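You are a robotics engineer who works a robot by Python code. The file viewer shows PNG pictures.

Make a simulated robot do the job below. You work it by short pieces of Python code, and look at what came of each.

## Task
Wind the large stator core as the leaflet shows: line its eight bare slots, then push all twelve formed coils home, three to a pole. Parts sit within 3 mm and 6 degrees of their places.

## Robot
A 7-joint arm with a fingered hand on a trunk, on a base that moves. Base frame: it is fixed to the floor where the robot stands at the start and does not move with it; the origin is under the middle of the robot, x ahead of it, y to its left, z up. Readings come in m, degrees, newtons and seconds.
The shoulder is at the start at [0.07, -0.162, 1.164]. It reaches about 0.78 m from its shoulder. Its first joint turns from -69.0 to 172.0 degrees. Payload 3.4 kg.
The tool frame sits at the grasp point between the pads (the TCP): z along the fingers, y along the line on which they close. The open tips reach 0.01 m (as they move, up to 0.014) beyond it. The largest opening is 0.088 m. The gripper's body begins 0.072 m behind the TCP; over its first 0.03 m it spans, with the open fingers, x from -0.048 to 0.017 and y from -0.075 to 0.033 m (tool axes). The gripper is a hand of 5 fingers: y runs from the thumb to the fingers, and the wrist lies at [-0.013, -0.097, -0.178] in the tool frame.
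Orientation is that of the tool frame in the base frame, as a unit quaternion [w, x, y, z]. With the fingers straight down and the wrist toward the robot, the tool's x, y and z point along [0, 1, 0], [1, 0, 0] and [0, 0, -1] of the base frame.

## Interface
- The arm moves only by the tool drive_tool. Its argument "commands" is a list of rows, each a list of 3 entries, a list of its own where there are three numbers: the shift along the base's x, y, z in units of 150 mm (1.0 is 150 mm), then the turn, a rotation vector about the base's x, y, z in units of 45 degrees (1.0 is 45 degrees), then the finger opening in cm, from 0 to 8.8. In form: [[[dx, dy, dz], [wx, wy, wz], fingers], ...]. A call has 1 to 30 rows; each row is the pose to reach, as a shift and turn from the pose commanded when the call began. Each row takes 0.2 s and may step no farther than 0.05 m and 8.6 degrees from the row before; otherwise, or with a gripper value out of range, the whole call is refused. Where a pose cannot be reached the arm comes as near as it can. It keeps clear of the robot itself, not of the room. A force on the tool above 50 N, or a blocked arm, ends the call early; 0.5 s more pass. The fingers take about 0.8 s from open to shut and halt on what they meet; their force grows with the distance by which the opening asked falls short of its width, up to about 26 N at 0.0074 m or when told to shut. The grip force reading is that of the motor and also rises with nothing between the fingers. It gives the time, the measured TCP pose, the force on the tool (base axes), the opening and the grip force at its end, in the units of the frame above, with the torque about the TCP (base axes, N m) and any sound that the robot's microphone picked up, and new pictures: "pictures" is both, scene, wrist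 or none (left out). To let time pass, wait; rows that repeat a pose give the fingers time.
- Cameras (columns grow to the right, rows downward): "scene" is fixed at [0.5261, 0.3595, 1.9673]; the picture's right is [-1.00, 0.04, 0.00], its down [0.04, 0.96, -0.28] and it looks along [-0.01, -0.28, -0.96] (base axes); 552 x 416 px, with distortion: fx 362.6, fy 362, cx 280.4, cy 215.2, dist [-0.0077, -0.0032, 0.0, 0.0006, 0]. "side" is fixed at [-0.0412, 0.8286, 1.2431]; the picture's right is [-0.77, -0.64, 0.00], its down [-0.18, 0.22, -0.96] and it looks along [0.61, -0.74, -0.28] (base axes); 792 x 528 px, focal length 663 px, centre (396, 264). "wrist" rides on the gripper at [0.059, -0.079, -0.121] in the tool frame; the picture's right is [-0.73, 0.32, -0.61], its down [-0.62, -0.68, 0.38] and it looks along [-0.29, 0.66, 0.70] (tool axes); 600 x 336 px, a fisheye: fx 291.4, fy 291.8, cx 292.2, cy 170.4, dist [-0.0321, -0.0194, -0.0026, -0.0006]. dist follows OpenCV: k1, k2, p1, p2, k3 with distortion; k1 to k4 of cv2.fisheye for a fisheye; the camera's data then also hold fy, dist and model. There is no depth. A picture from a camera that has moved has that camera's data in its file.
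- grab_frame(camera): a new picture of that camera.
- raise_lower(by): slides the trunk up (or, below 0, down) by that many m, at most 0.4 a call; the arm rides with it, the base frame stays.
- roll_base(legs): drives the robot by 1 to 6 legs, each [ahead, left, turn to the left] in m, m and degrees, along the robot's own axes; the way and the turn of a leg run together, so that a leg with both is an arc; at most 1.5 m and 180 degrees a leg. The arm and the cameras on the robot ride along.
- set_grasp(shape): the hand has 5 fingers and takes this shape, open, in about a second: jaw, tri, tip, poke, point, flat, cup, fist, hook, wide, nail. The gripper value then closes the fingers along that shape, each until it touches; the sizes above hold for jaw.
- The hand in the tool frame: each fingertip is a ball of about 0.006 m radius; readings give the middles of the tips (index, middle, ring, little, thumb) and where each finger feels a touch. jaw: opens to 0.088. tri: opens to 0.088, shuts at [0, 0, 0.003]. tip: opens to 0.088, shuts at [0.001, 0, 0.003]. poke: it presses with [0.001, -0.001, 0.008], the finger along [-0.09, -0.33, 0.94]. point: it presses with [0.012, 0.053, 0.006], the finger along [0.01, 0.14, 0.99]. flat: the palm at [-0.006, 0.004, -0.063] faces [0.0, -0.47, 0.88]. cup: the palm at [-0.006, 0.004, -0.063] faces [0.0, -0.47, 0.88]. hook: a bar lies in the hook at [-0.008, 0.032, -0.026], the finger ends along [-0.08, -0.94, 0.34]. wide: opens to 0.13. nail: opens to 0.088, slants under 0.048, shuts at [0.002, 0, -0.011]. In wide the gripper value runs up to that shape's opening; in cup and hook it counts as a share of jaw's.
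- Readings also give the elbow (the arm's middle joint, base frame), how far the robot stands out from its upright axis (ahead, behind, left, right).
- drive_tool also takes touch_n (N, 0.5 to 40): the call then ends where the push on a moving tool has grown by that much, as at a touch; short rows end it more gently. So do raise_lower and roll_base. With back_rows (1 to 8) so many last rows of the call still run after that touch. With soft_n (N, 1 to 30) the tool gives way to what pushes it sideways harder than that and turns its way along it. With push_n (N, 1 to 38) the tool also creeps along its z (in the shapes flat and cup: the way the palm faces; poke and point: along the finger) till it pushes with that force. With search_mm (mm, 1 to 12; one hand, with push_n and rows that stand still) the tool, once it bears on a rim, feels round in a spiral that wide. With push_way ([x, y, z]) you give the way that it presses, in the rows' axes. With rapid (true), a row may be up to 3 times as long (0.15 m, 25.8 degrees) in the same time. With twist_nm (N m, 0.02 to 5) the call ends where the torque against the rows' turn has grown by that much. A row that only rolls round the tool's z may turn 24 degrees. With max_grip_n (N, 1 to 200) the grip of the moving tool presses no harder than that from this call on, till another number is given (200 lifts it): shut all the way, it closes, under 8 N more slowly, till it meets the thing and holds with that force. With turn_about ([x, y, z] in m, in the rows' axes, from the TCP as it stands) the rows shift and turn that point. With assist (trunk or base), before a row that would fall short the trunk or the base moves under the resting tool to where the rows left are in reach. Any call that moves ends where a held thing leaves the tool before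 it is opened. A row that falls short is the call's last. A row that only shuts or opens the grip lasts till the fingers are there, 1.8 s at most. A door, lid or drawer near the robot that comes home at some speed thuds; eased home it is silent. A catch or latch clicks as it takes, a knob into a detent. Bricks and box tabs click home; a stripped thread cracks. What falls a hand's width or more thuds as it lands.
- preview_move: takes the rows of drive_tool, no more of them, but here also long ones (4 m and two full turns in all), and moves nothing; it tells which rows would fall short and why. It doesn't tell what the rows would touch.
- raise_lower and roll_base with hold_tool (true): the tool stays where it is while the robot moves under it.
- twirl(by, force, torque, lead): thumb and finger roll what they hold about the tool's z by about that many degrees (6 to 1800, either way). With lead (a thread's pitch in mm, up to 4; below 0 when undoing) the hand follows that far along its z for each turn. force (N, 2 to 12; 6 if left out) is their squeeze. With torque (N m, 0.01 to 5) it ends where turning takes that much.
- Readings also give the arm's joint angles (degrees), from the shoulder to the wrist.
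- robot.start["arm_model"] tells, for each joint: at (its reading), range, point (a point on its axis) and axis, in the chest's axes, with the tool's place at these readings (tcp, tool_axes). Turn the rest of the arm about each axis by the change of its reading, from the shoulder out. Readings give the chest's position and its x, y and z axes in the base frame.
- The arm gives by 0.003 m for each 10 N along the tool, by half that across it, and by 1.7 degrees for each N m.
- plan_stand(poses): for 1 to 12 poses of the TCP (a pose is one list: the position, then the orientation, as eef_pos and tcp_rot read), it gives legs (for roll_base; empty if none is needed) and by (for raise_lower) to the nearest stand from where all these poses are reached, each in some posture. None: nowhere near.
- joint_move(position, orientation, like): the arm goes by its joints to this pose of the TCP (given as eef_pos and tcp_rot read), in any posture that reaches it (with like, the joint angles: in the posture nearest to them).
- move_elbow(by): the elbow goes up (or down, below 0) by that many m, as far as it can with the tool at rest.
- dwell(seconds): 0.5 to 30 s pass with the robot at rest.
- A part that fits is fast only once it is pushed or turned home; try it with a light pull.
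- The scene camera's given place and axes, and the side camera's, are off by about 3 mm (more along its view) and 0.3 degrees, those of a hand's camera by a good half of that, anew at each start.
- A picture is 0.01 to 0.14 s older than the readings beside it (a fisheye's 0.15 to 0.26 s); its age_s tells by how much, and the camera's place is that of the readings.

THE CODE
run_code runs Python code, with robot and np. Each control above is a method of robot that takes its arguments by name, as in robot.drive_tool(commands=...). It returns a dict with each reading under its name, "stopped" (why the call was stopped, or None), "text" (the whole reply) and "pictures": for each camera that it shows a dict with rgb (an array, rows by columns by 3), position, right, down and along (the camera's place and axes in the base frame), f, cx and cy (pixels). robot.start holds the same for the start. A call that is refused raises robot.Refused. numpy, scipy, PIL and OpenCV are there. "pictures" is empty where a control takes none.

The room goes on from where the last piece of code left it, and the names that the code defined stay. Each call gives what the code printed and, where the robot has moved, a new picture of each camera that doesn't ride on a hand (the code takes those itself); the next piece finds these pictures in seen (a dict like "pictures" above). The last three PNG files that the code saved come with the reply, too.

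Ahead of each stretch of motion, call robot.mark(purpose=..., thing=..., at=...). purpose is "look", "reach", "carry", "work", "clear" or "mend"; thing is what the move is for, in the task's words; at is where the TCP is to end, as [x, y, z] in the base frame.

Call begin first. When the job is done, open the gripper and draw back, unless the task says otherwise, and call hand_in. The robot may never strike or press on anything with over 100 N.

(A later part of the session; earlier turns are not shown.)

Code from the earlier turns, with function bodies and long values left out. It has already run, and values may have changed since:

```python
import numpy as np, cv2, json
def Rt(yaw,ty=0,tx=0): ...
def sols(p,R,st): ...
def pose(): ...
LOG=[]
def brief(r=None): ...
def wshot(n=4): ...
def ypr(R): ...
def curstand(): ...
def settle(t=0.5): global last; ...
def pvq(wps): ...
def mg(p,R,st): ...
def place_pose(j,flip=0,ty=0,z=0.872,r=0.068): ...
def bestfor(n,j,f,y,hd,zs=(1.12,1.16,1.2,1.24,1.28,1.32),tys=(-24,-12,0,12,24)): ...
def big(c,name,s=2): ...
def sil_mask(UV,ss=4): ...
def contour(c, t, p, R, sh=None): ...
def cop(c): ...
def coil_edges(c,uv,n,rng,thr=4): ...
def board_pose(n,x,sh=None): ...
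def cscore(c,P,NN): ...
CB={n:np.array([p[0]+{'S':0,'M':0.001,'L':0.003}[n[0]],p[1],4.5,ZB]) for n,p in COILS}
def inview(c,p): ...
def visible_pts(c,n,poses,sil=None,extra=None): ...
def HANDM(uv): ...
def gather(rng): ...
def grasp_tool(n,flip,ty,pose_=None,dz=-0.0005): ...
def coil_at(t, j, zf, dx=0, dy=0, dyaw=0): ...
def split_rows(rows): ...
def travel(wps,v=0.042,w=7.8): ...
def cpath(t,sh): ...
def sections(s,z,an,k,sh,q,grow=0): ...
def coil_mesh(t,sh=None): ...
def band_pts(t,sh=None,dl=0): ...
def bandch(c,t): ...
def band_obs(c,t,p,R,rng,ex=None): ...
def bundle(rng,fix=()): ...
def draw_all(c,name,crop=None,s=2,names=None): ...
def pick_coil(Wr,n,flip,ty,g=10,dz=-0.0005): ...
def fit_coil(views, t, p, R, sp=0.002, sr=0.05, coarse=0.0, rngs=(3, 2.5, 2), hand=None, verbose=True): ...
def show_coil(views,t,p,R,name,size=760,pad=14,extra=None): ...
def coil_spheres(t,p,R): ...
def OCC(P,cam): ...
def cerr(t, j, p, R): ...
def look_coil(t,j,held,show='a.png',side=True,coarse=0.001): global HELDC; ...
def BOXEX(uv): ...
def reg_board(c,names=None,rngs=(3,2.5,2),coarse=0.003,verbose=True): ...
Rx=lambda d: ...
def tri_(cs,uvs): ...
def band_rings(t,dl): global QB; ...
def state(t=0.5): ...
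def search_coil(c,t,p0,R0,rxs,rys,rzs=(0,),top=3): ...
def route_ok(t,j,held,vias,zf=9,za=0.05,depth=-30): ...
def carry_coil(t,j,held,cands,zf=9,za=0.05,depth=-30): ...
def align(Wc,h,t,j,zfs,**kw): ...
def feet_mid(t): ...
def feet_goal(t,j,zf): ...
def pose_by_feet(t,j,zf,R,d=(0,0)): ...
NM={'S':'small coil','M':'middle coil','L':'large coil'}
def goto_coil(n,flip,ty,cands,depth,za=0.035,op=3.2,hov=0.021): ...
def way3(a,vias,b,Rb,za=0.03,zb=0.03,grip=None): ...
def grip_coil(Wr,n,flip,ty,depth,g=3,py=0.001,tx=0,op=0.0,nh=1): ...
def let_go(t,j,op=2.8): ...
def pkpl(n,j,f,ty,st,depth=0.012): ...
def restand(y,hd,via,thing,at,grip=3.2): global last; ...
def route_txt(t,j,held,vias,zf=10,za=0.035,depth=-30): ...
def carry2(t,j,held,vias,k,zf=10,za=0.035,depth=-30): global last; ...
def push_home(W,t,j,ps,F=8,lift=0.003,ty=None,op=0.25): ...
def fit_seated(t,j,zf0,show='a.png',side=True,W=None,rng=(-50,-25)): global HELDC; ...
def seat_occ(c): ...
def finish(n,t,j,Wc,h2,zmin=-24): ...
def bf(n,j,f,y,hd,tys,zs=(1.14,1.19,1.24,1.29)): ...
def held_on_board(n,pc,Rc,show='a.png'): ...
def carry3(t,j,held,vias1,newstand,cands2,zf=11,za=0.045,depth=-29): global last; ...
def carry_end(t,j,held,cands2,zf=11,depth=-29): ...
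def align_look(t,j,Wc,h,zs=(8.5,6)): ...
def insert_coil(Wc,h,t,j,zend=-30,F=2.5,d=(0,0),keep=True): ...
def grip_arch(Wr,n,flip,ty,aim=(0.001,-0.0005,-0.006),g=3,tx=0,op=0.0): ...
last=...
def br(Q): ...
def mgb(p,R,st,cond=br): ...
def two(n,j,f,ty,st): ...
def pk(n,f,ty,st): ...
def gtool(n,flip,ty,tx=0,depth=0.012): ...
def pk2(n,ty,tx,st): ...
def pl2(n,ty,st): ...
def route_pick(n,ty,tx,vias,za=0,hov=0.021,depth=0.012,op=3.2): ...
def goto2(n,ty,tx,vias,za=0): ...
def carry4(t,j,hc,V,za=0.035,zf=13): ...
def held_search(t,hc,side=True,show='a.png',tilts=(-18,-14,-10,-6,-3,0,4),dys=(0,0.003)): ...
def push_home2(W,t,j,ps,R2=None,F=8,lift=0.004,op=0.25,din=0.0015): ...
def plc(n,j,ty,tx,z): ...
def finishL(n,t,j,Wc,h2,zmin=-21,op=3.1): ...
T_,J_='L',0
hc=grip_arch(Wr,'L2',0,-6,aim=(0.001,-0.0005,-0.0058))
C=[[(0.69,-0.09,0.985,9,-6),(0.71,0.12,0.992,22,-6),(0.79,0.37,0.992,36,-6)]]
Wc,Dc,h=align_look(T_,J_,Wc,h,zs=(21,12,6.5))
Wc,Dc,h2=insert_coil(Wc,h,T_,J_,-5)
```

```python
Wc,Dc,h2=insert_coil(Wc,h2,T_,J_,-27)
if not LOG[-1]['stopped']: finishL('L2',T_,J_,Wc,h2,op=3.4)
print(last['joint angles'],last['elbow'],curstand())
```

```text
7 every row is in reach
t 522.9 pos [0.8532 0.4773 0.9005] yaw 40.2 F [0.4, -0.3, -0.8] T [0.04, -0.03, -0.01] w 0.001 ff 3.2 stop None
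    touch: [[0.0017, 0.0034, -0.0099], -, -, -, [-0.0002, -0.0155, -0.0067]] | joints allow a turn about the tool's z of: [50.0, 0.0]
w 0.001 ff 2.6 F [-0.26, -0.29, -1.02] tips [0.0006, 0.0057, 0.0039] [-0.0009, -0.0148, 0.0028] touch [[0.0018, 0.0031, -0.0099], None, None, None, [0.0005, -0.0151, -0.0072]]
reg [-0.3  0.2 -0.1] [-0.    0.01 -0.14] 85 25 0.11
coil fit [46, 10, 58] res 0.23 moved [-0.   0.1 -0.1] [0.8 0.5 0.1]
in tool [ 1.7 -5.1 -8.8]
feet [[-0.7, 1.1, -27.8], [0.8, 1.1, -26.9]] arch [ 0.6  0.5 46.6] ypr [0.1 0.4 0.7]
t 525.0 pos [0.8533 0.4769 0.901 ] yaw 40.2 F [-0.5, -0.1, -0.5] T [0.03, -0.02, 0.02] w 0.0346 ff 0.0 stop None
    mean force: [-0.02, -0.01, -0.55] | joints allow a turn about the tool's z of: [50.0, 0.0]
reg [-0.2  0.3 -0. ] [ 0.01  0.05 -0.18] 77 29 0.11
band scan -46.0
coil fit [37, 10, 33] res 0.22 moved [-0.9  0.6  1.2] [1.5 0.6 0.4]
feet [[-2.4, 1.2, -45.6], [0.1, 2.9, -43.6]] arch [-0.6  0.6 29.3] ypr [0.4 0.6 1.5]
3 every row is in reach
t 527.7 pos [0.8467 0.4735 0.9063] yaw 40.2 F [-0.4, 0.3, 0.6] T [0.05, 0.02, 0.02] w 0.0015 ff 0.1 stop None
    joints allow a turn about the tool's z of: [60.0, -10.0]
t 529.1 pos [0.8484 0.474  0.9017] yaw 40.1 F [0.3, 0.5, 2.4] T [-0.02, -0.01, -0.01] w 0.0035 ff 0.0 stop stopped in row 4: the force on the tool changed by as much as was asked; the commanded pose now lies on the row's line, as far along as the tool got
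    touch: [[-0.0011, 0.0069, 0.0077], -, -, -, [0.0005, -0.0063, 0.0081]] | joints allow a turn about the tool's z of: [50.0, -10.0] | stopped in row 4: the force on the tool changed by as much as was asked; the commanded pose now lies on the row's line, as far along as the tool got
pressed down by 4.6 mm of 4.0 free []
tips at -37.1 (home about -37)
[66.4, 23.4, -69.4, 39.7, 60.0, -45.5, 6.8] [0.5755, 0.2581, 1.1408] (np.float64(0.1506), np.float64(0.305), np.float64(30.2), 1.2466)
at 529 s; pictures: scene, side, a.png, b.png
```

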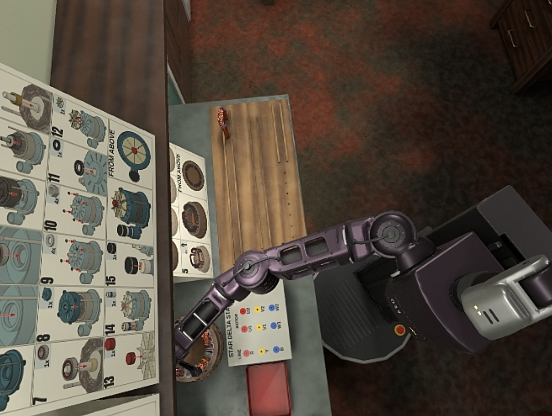

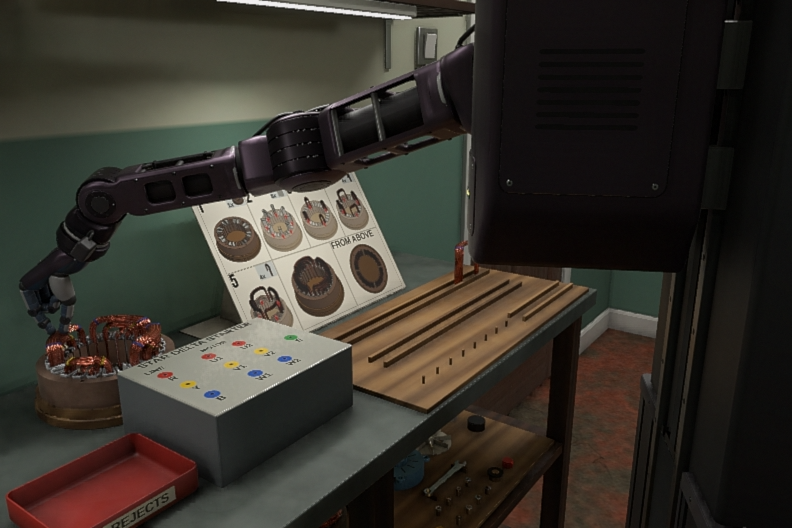

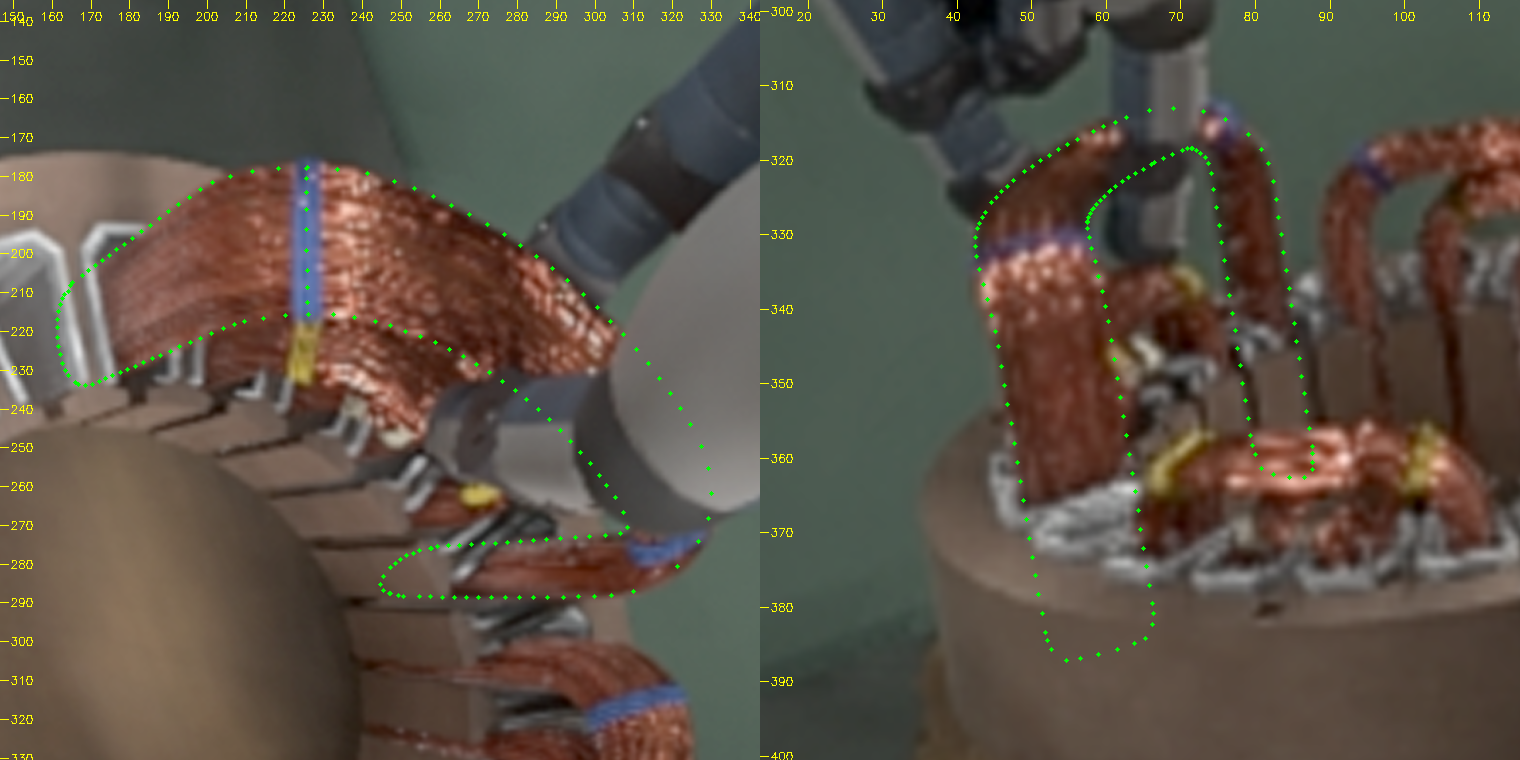

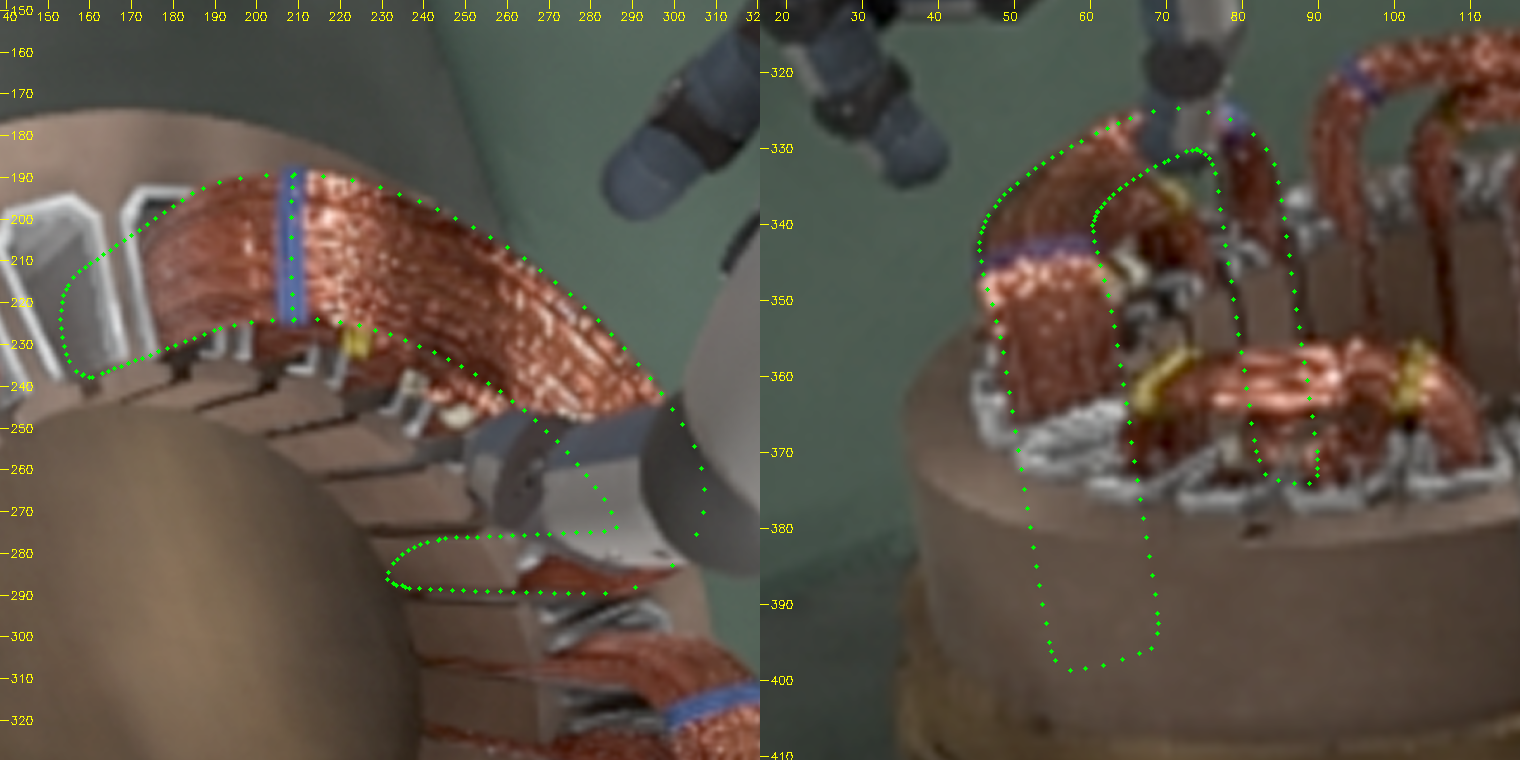

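```python
st=curstand()
for ty in (-24,-26,-30):
    print(ty,[(z,(lambda s: None if s is None else int(s[0][0][3]))(sols(*grasp_tool('L3',0,ty,dz=-0.012),(st[0],st[1],st[2],z)))) for z in (1.246,1.21,1.18,1.15)],[plc('L3',1,ty,0,z) for z in (1.246,1.21,1.18,1.15)])
p0,R0=pose(); g_,Rg=grasp_tool('L3',0,-26,dz=-0.012); b=g_+[0,0,0.033]
V=[(0.79,0.37,0.96,33,-6),(0.71,0.12,0.96,20,-12),(0.69,-0.16,0.955,8,-22)]
w=way3(p0,V,b,Rg,za=0.035,zb=0.02,grip=3.2); print(pvq(w+[(g_,None,None),(g_+[0,0,0.06],None,None)]))
```

```text
-24 [(1.246, None), (1.21, None), (1.18, 32), (1.15, 38)] [30, 28, 27, 26]
-26 [(1.246, None), (1.21, 27), (1.18, 36), (1.15, 42)] [33, 31, 29, 27]
-30 [(1.246, None), (1.21, 36), (1.18, 43), (1.15, 48)] [37, 35, 33, 31]
(True, 20, 'every row is in reach')
at 529 s; pictures: scene, side
```

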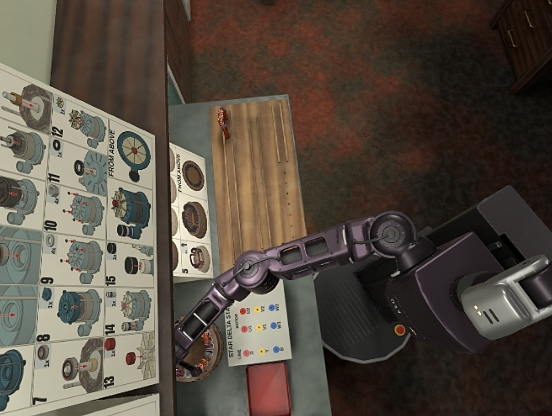

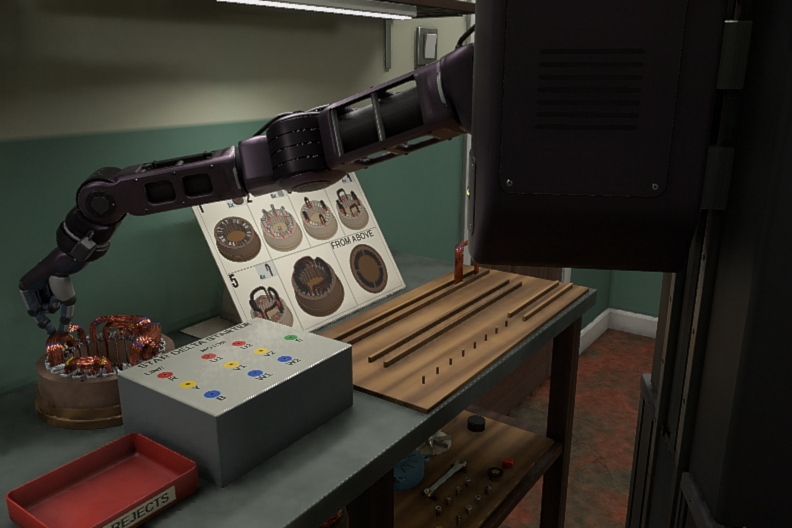

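```python
robot.mark(purpose='reach',thing=NM['L'],at=[float(v) for v in g_])
V=[(0.79,0.37,0.965,33,-6),(0.71,0.12,0.975,20,-12),(0.695,-0.14,0.98,9,-21)]
w=[(p0+[0,0,0.035],None,None)]+[(np.array(v[:3]),Rt(*v[3:]),3.2) for v in V]+[(b+[0,0,0.07],Rg,3.2)]
if travel(w):
    cz=last['chest position'][2]; dz=float(b[2]-pose()[0][2]); print(cz,dz)
    last=robot.raise_lower(by=dz); brief(); settle(0.6); print(last['chest position'],last['joint angles'])
    W=reg_board(wshot(6)); n='L3'
    p,R=fit_coil([W],'L',*board_pose(n,CB[n]),sp=0.001,sr=0.012); show_coil([W],'L',p,R,'a.png',pad=30)
    print('was',np.round(CB[n],4)); CB[n][:3]=[p[0],p[1],np.degrees(np.arctan2(R[1,0],R[0,0]))]; print(np.round(p,4),np.round(ypr(R),1)); Wr=W
```

```text
23 every row is in reach
t 535.0 pos [ 0.7052 -0.2989  0.979 ] yaw 5.3 F [-0.1, -0.4, 0.2] T [0.0, 0.03, 0.01] w 0.0307 ff 0.0 stop None
    joints allow a turn about the tool's z of: [10.0, -10.0]
    [-24.3, 100.7, -63.7, 44.3, 50.6, 24.6, 69.1] [0.4659, -0.0517, 1.2709]
1.2482 -0.06918030754063653
t 536.4 pos [ 0.705  -0.2981  0.9104] yaw 5.4 F [0.2, -0.3, 0.5] T [0.0, -0.02, 0.0] w 0.0307 ff 0.0 stop None
[0.1509, 0.3039, 1.1794] [-22.6, 100.6, -64.6, 44.5, 49.7, 24.3, 69.2]
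board reg [-1.3  3.2 -1.5] [-0.17 -0.    0.05] 140 0.21
coil fit [135, 10] res 0.22 moved [ 0.4 -0.6 -0.8] [ 0.4  0.2 -0.2]
was [ 0.7054 -0.2998  5.0274  0.8116]
[ 0.7058 -0.3003  0.8849] [4.9 0.2 0.4]
at 537 s; pictures: scene, side, a.png
```

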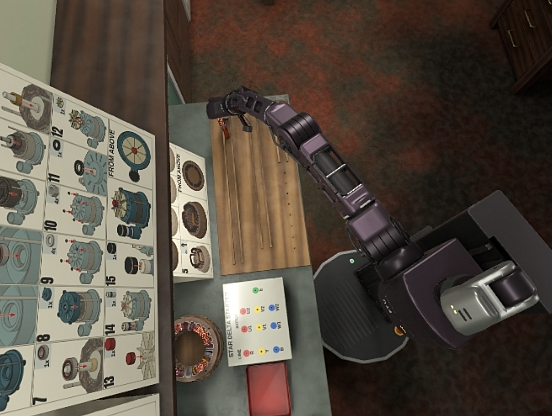

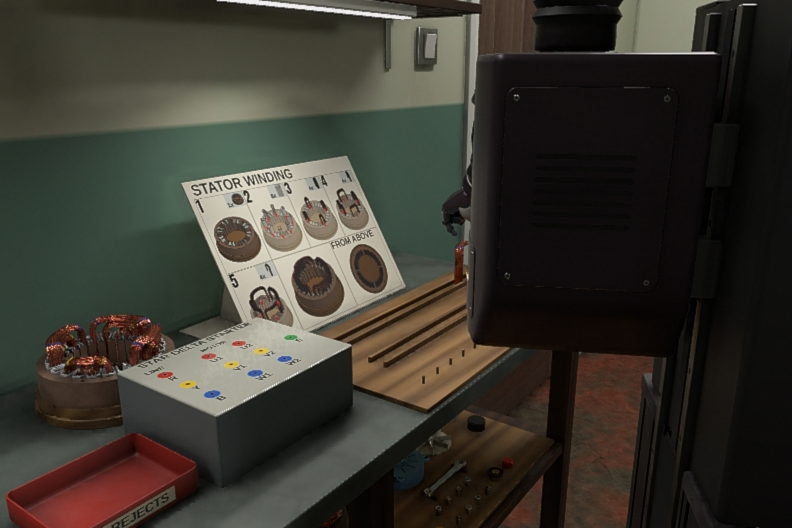

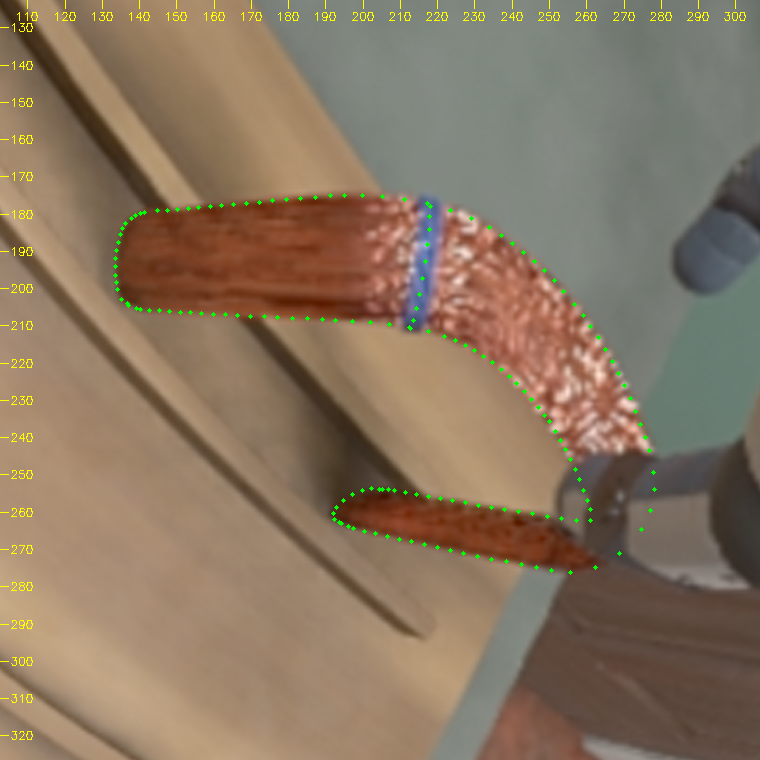

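```python
T_,J_='L',1
hc=grip_arch(Wr,'L3',0,-26,aim=(0.001,-0.0002,-0.0058))
print(last['joint angles'])
C=[[(0.69,-0.23,0.985,14,-26),(0.69,-0.03,0.992,42,-26),(0.71,0.16,0.994,78,-26),(0.745,0.36,0.994,116,-26)],
   [(0.69,-0.23,0.985,20,-26),(0.68,-0.03,0.992,55,-26),(0.70,0.16,0.994,90,-26),(0.74,0.36,0.994,120,-26)]]
for v in C: route_ok(T_,J_,hc,v,zf=27,za=0.04)
```

```text
shift [  3.2  -8.2 -30.4] turn [ 0.  -0.6 -0.4]
6 every row is in reach
t 540.5 pos [ 0.7093 -0.308   0.8781] yaw 4.8 F [-0.4, -0.2, 0.3] T [0.0, 0.01, -0.01] w 0.0027 ff 2.9 stop None
    mean force: [-0.09, -0.04, -0.09] | touch: [[0.0007, 0.0115, -0.0081], -, -, -, [0.0008, -0.0074, -0.008]] | joints allow a turn about the tool's z of: [0.0, 0.0]
w 0.0027 ff 3.0 F [-0.09, -0.15, -0.42] tips [0.0009, 0.0092, 0.0042] [-0.0003, -0.0071, 0.0032] touch [[0.0018, 0.0116, -0.0082], None, None, None, [0.001, -0.0071, -0.0076]]
coil fit [118, 1] res 0.26 moved [ 4.5 -3.3  0.7] [-0.7  1.   0. ]
in tool [ 1.   2.5 -9.9] ypr [ 4.9  1.  -0.7] rise 0.7
[-28.1, 89.6, -41.7, 30.8, 17.1, 24.6, 86.4]
21 would fall short: row 19, 20, 21 (row 19: joint 1, 2 at its end (1 is at the shoulder); short by 0.005 m and 1.0 degrees; another 
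20 every row is in reach
at 541 s; pictures: scene, side, a.png
```

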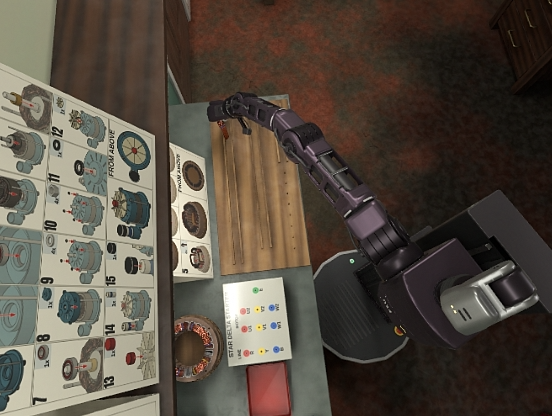

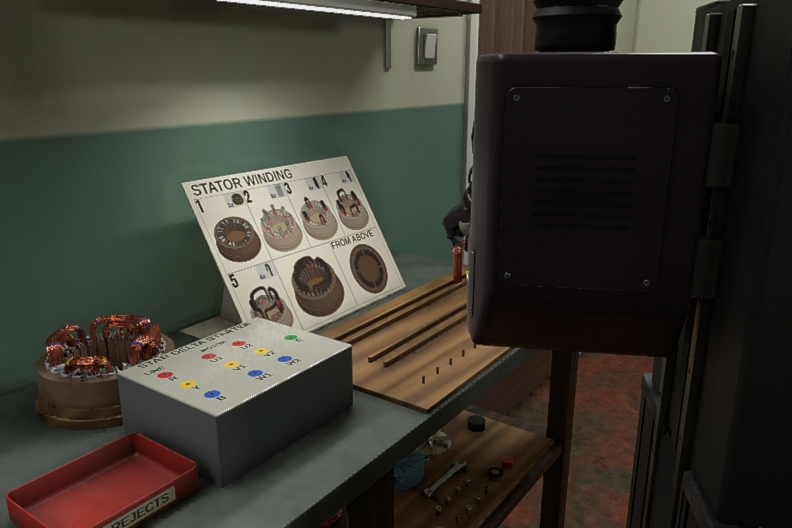

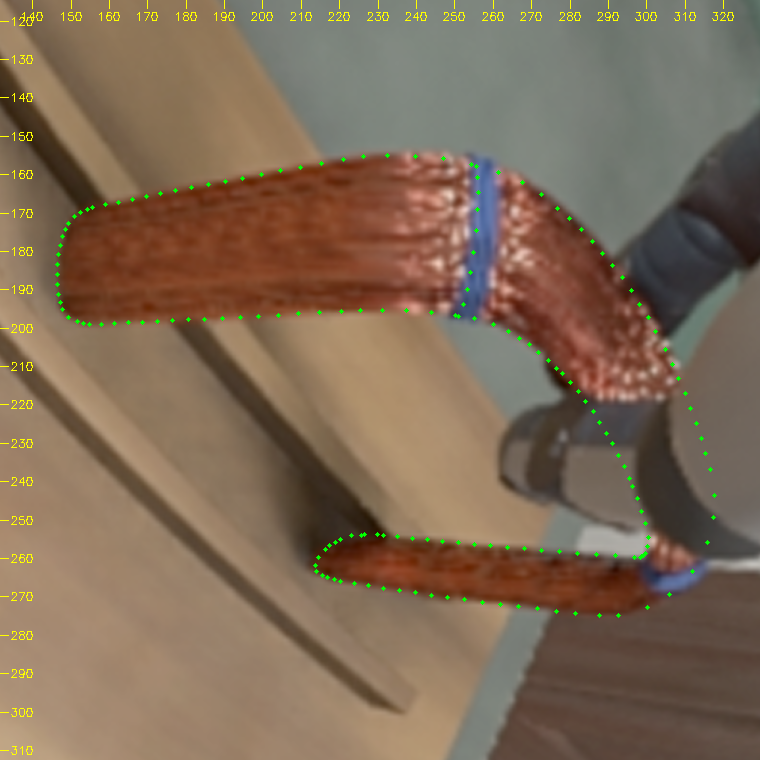

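```python
ok=carry3(T_,J_,hc,C[1][:3],None,[[C[1][3]],[(0.745,0.36,0.994,116,-26)]],zf=27,za=0.04,depth=-28)
print(ok,last['joint angles'],last['elbow'])
if ok:
    h=held_search('L',hc,tilts=(-12,-9,-6,-3,0),dys=(0,))
    Wc,Dc,h=look_coil(T_,J_,h,coarse=0)
```

```text
17 every row is in reach
t 545.7 pos [0.6991 0.1616 0.9951] yaw 90.1 F [-1.0, -0.2, -0.9] T [-0.01, -0.01, -0.03] w 0.0026 ff 2.8 stop None
    touch: [[0.0028, 0.0116, -0.0094], -, -, -, [0.0012, -0.0057, -0.0079]] | joints allow a turn about the tool's z of: [20.0, -240.0]
[-13.7, 133.4, -37.5, 112.4, 46.6, 27.1, 14.5] [0.4705, 0.035, 1.3665] 1.1777
every row is in reach
13 every row is in reach
t 551.4 pos [0.7627 0.483  0.9536] yaw 131.2 F [0.8, 0.3, -1.2] T [0.01, -0.01, 0.0] w 0.0026 ff 2.9 stop None
    touch: [[0.0021, 0.0121, -0.0089], -, -, -, [0.0003, -0.0064, -0.0081]] | joints allow a turn about the tool's z of: [60.0, -50.0]
    [68.6, 37.2, -58.8, 63.0, -77.2, 70.4, 86.3] [0.59, 0.1814, 1.0991]
w 0.003 ff 2.3 F [0.25, -0.09, -1.03] tips [0.0008, 0.0086, 0.0031] [0.0006, -0.007, 0.0035] touch [[0.0031, 0.012, -0.0081], None, None, None, [0.0007, -0.0059, -0.0077]]
True [68.6, 37.2, -58.8, 63.1, -77.2, 70.4, 86.3] [0.59, 0.1814, 1.0991]
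score 25.3 in tool [  1.1   2.8 -10.1] ypr [131.   -3.7  -3.3]
reg [-1.4 -1.3  0.2] [ 0.03 -0.04 -0.21] 125 30 0.18
coil fit [103, 10, 93] res 0.21 moved [-0.  0.  0.] [ 0.  0. -0.]
in tool [  1.1   2.8 -10.1]
feet [[6.1, 1.8, 28.6], [4.3, -6.3, 24.1]] arch [  1.9   1.8 101. ] ypr [-0.7 -3.7 -3.3]
at 552 s; pictures: scene, side, a.png
```

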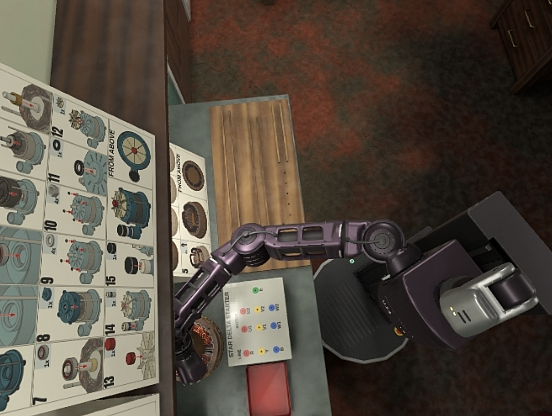

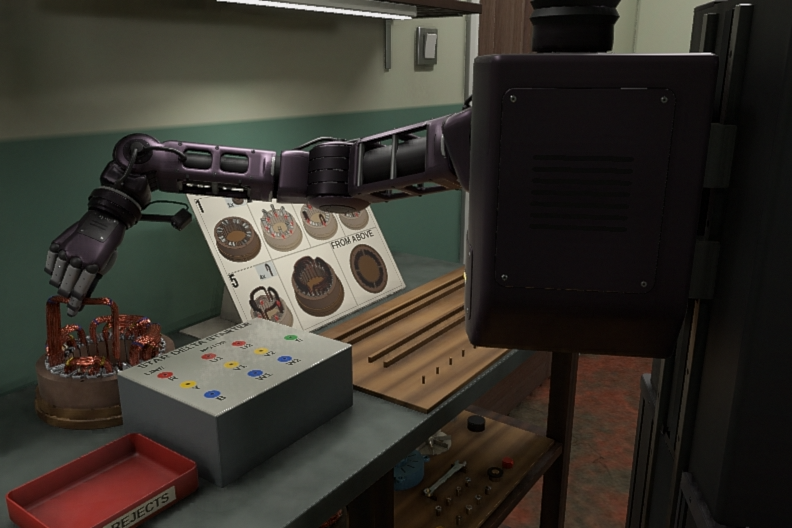

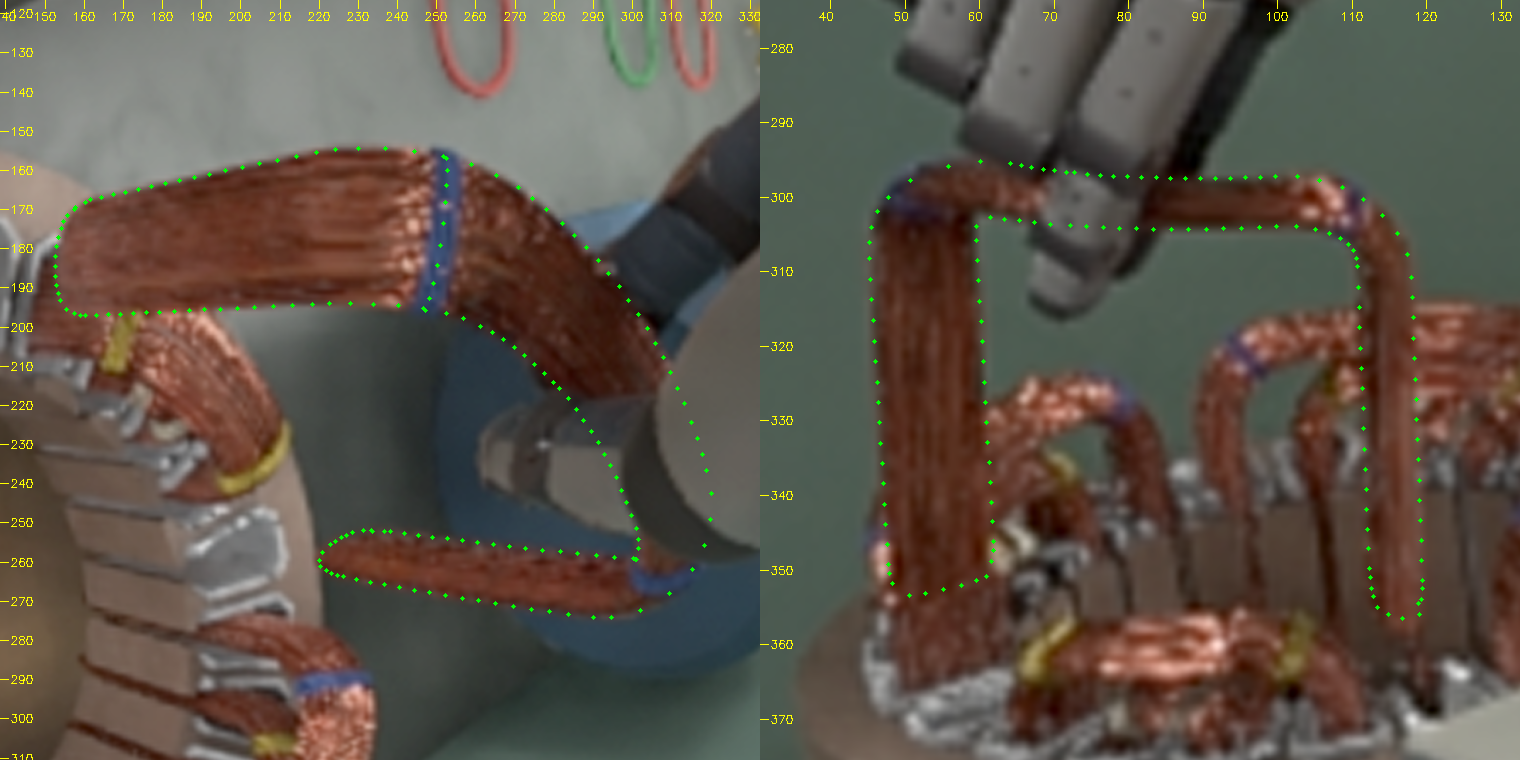

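```python
Wc,Dc,h=align_look(T_,J_,Wc,h,zs=(23,13,7))
```

```text
5 every row is in reach
t 553.3 pos [0.7655 0.4789 0.9339] yaw 132.2 F [-0.6, 0.5, -1.4] T [0.01, 0.01, 0.01] w 0.0034 ff 2.8 stop None
    touch: [[0.0013, 0.0119, -0.0091], -, -, -, [0.0011, -0.0065, -0.0076]] | joints allow a turn about the tool's z of: [60.0, -30.0]
w 0.0034 ff 3.2 F [-0.15, 0.1, -0.93] tips [0.0008, 0.0086, 0.0031] [0.0006, -0.007, 0.0035] touch [[0.0013, 0.0119, -0.0087], None, None, None, [0.0, -0.0068, -0.0081]]
[71.3, 35.3, -64.9, 58.5, -76.7, 71.3, 84.9]
reg [-1.4 -0.7 -0.4] [ 0.01  0.01 -0.18] 97 33 0.18
coil fit [111, 10, 65] res 0.24 moved [0.1 0.5 0.2] [-1.1 -0.3 -1.2]
in tool [  1.5   2.9 -10.5]
feet [[-2.0, -0.9, 7.3], [-0.2, 0.7, 5.9]] arch [-1.8  1.6 80.8] ypr [-1.1 -0.4 -1.1]
at 554 s; pictures: scene, side, a.png
```

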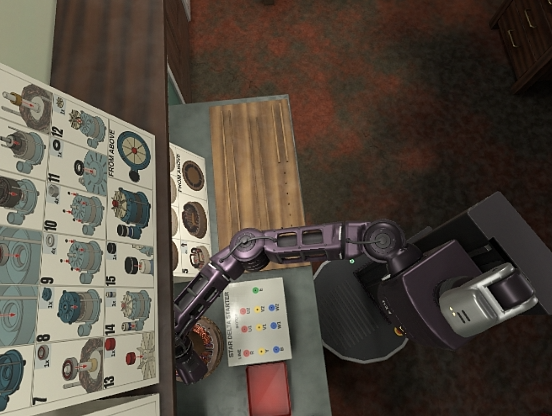

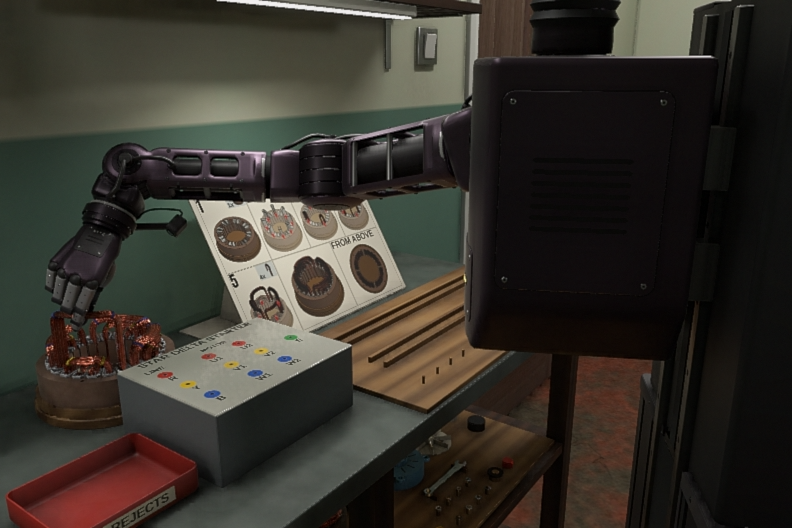

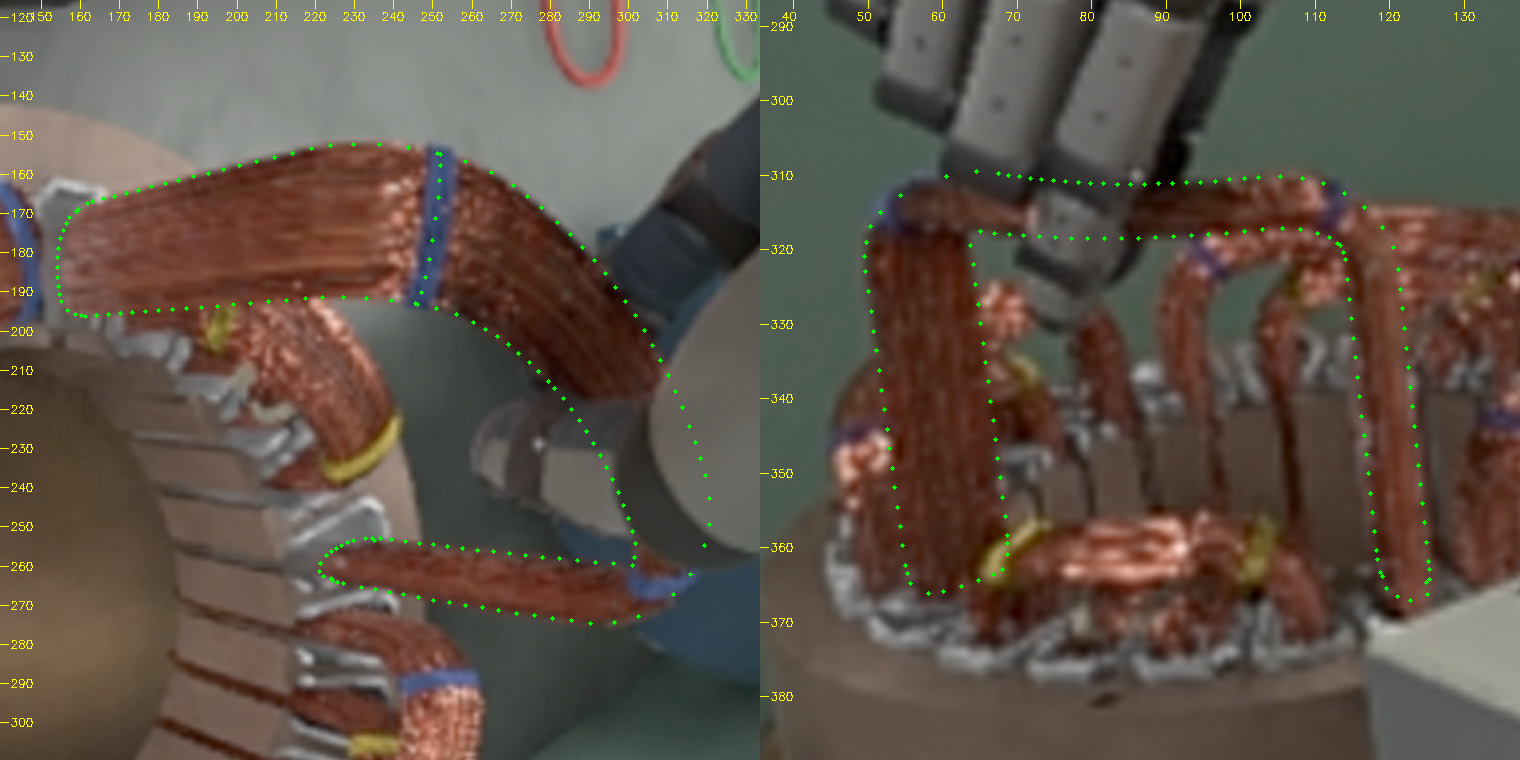

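```python
Wc,Dc,h2=insert_coil(Wc,h,T_,J_,-5)
print(last['joint angles'],last['chest position'])
```

```text
7 every row is in reach
t 555.7 pos [0.7646 0.4813 0.9214] yaw 133.1 F [0.4, 0.3, -1.1] T [0.02, 0.02, -0.01] w 0.0017 ff 2.7 stop None
    touch: [[0.0003, 0.0116, -0.0086], -, -, -, [-0.0001, -0.0057, -0.0058]] | joints allow a turn about the tool's z of: [60.0, -20.0]
w 0.0017 ff 2.6 F [-0.08, 0.02, -1.56] tips [0.0008, 0.0086, 0.0031] [-0.0005, -0.0073, 0.0032] touch [[0.0018, 0.0128, -0.0091], None, None, None, [-0.0009, -0.0063, -0.0071]]
reg [-1.1 -0.8  0.2] [-0.02  0.01 -0.26] 91 33 0.19
coil fit [71, 10, 51] res 0.25 moved [ 0.1 -0.6 -0.7] [ 1.8 -0.1  1.8]
in tool [ 1.2  3.1 -9.6]
feet [[0.4, 1.4, -6.2], [-0.3, 1.3, -4.8]] arch [-0.2 -0.2 68.6] ypr [ 1.6 -0.2  1.1]
[70.7, 33.9, -65.1, 56.0, -76.6, 71.5, 82.5] [0.1509, 0.3048, 1.1772]
at 556 s; pictures: scene, side, a.png
```

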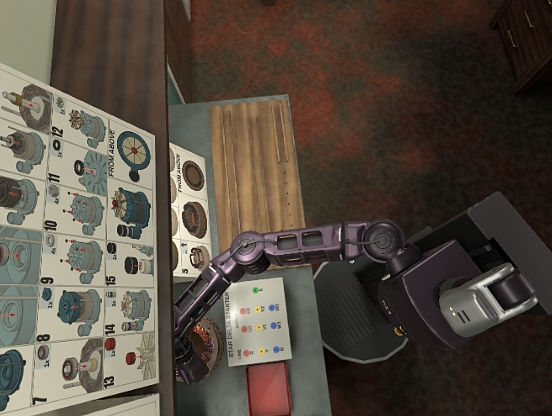

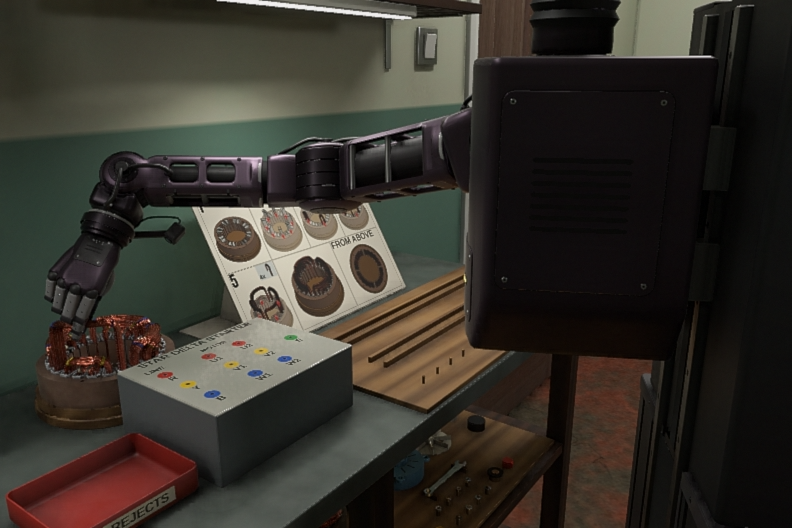

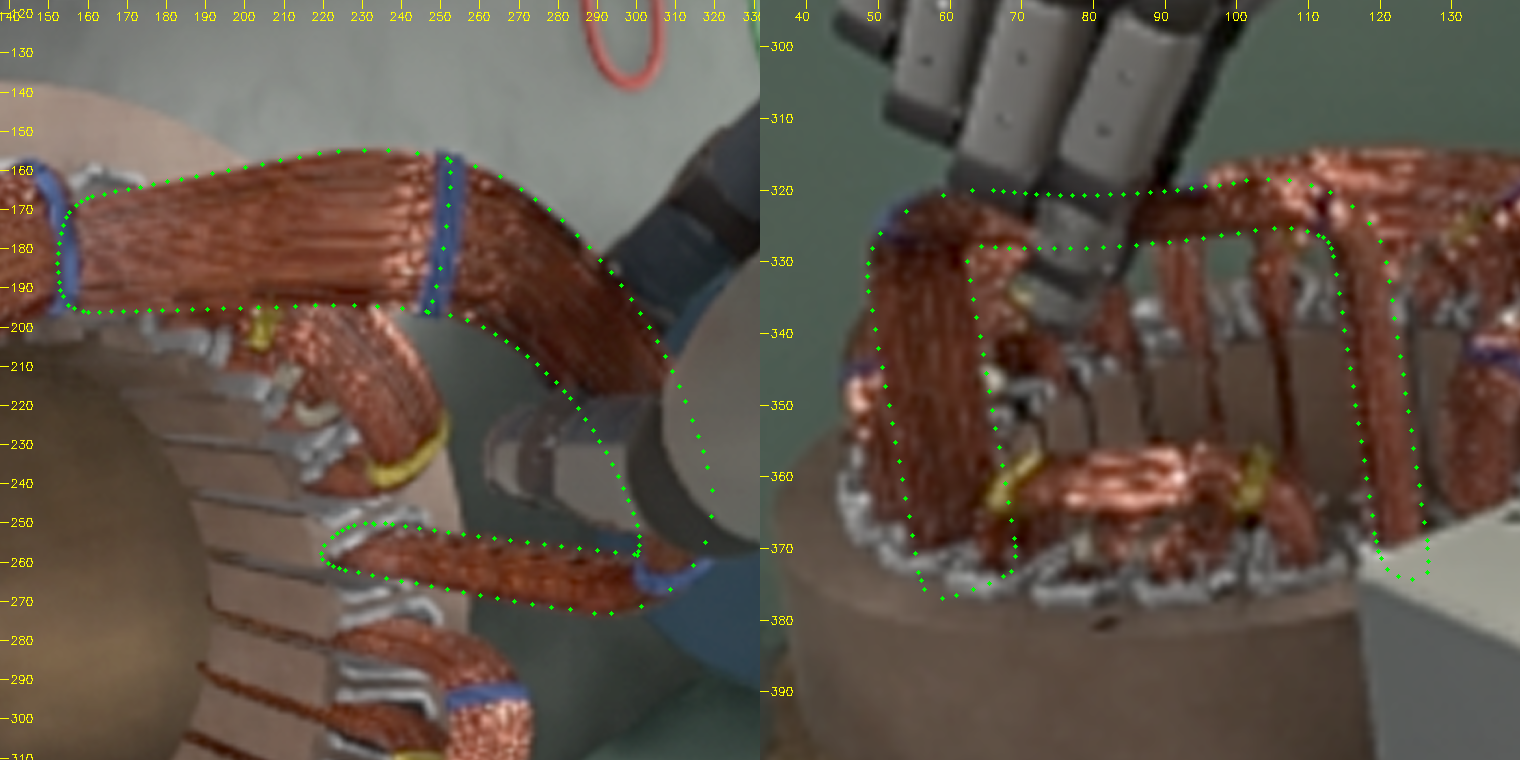

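```python
Wc,Dc,h2=insert_coil(Wc,h2,T_,J_,-27)
if not LOG[-1]['stopped']: finishL('L3',T_,J_,Wc,h2,op=3.2)
print(last['joint angles'],last['elbow'],curstand())
```

```text
6 every row is in reach
t 558.0 pos [0.7636 0.4815 0.9018] yaw 131.5 F [0.3, 1.0, -0.9] T [0.03, 0.0, 0.01] w 0.0023 ff 3.1 stop None
    touch: [[0.0009, 0.0122, -0.0092], -, -, -, [0.0009, -0.0056, -0.0081]] | joints allow a turn about the tool's z of: [60.0, -30.0]
w 0.0023 ff 2.8 F [0.17, -0.45, -1.27] tips [0.0008, 0.0086, 0.0031] [0.0002, -0.0067, 0.0025] touch [[0.0011, 0.0123, -0.0092], None, None, None, [0.0006, -0.0057, -0.0077]]
reg [-1.7 -1.3 -0.9] [ 0.03 -0.01 -0.23] 83 23 0.2
coil fit [47, 10, 39] res 0.21 moved [-0.   0.4  0.5] [-0.4  0.2 -0.9]
in tool [  1.3   3.  -10.3]
feet [[-1.0, 0.6, -26.1], [1.2, 0.4, -26.5]] arch [ 0.4  1.2 47.8] ypr [-0.8  0.2 -0.3]
t 559.9 pos [0.7648 0.4816 0.9005] yaw 131.5 F [0.6, 0.2, 0.5] T [-0.04, 0.05, -0.04] w 0.0333 ff 0.0 stop None
    mean force: [0.04, -0.22, -0.52] | joints allow a turn about the tool's z of: [60.0, -30.0]
reg [-1.6 -1.  -0. ] [-0.01  0.01 -0.25] 73 24 0.24
band scan -43.5
coil fit [35, 10, 31] res 0.26 moved [ 0.9  0.  -1. ] [0.2 0.9 0.7]
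feet [[0.3, 0.5, -44.5], [-0.2, 0.4, -44.1]] arch [ 1.2  0.  29.6] ypr [0.7 0.9 0.2]
3 every row is in reach
t 562.6 pos [0.7585 0.479  0.9075] yaw 131.5 F [-0.3, 0.2, 0.3] T [0.06, -0.01, 0.0] w 0.004 ff 0.0 stop None
    joints allow a turn about the tool's z of: [60.0, -40.0]
t 563.9 pos [0.7578 0.4811 0.9017] yaw 131.4 F [0.1, 1.1, 1.4] T [0.0, 0.03, -0.02] w 0.0039 ff 0.0 stop stopped in row 4: the force on the tool changed by as much as was asked; the commanded pose now lies on the row's line, as far along as the tool got
    joints allow a turn about the tool's z of: [60.0, -40.0] | stopped in row 4: the force on the tool changed by as much as was asked; the commanded pose now lies on the row's line, as far along as the tool got
pressed down by 5.8 mm of 4.0 free []
tips at -36.9 (home about -37)
[67.5, 35.6, -65.3, 60.2, -77.7, 67.0, 84.2] [0.5862, 0.1921, 1.0842] (np.float64(0.1506), np.float64(0.305), np.float64(30.2), 1.1771)
at 564 s; pictures: scene, side, a.png, b.png
```

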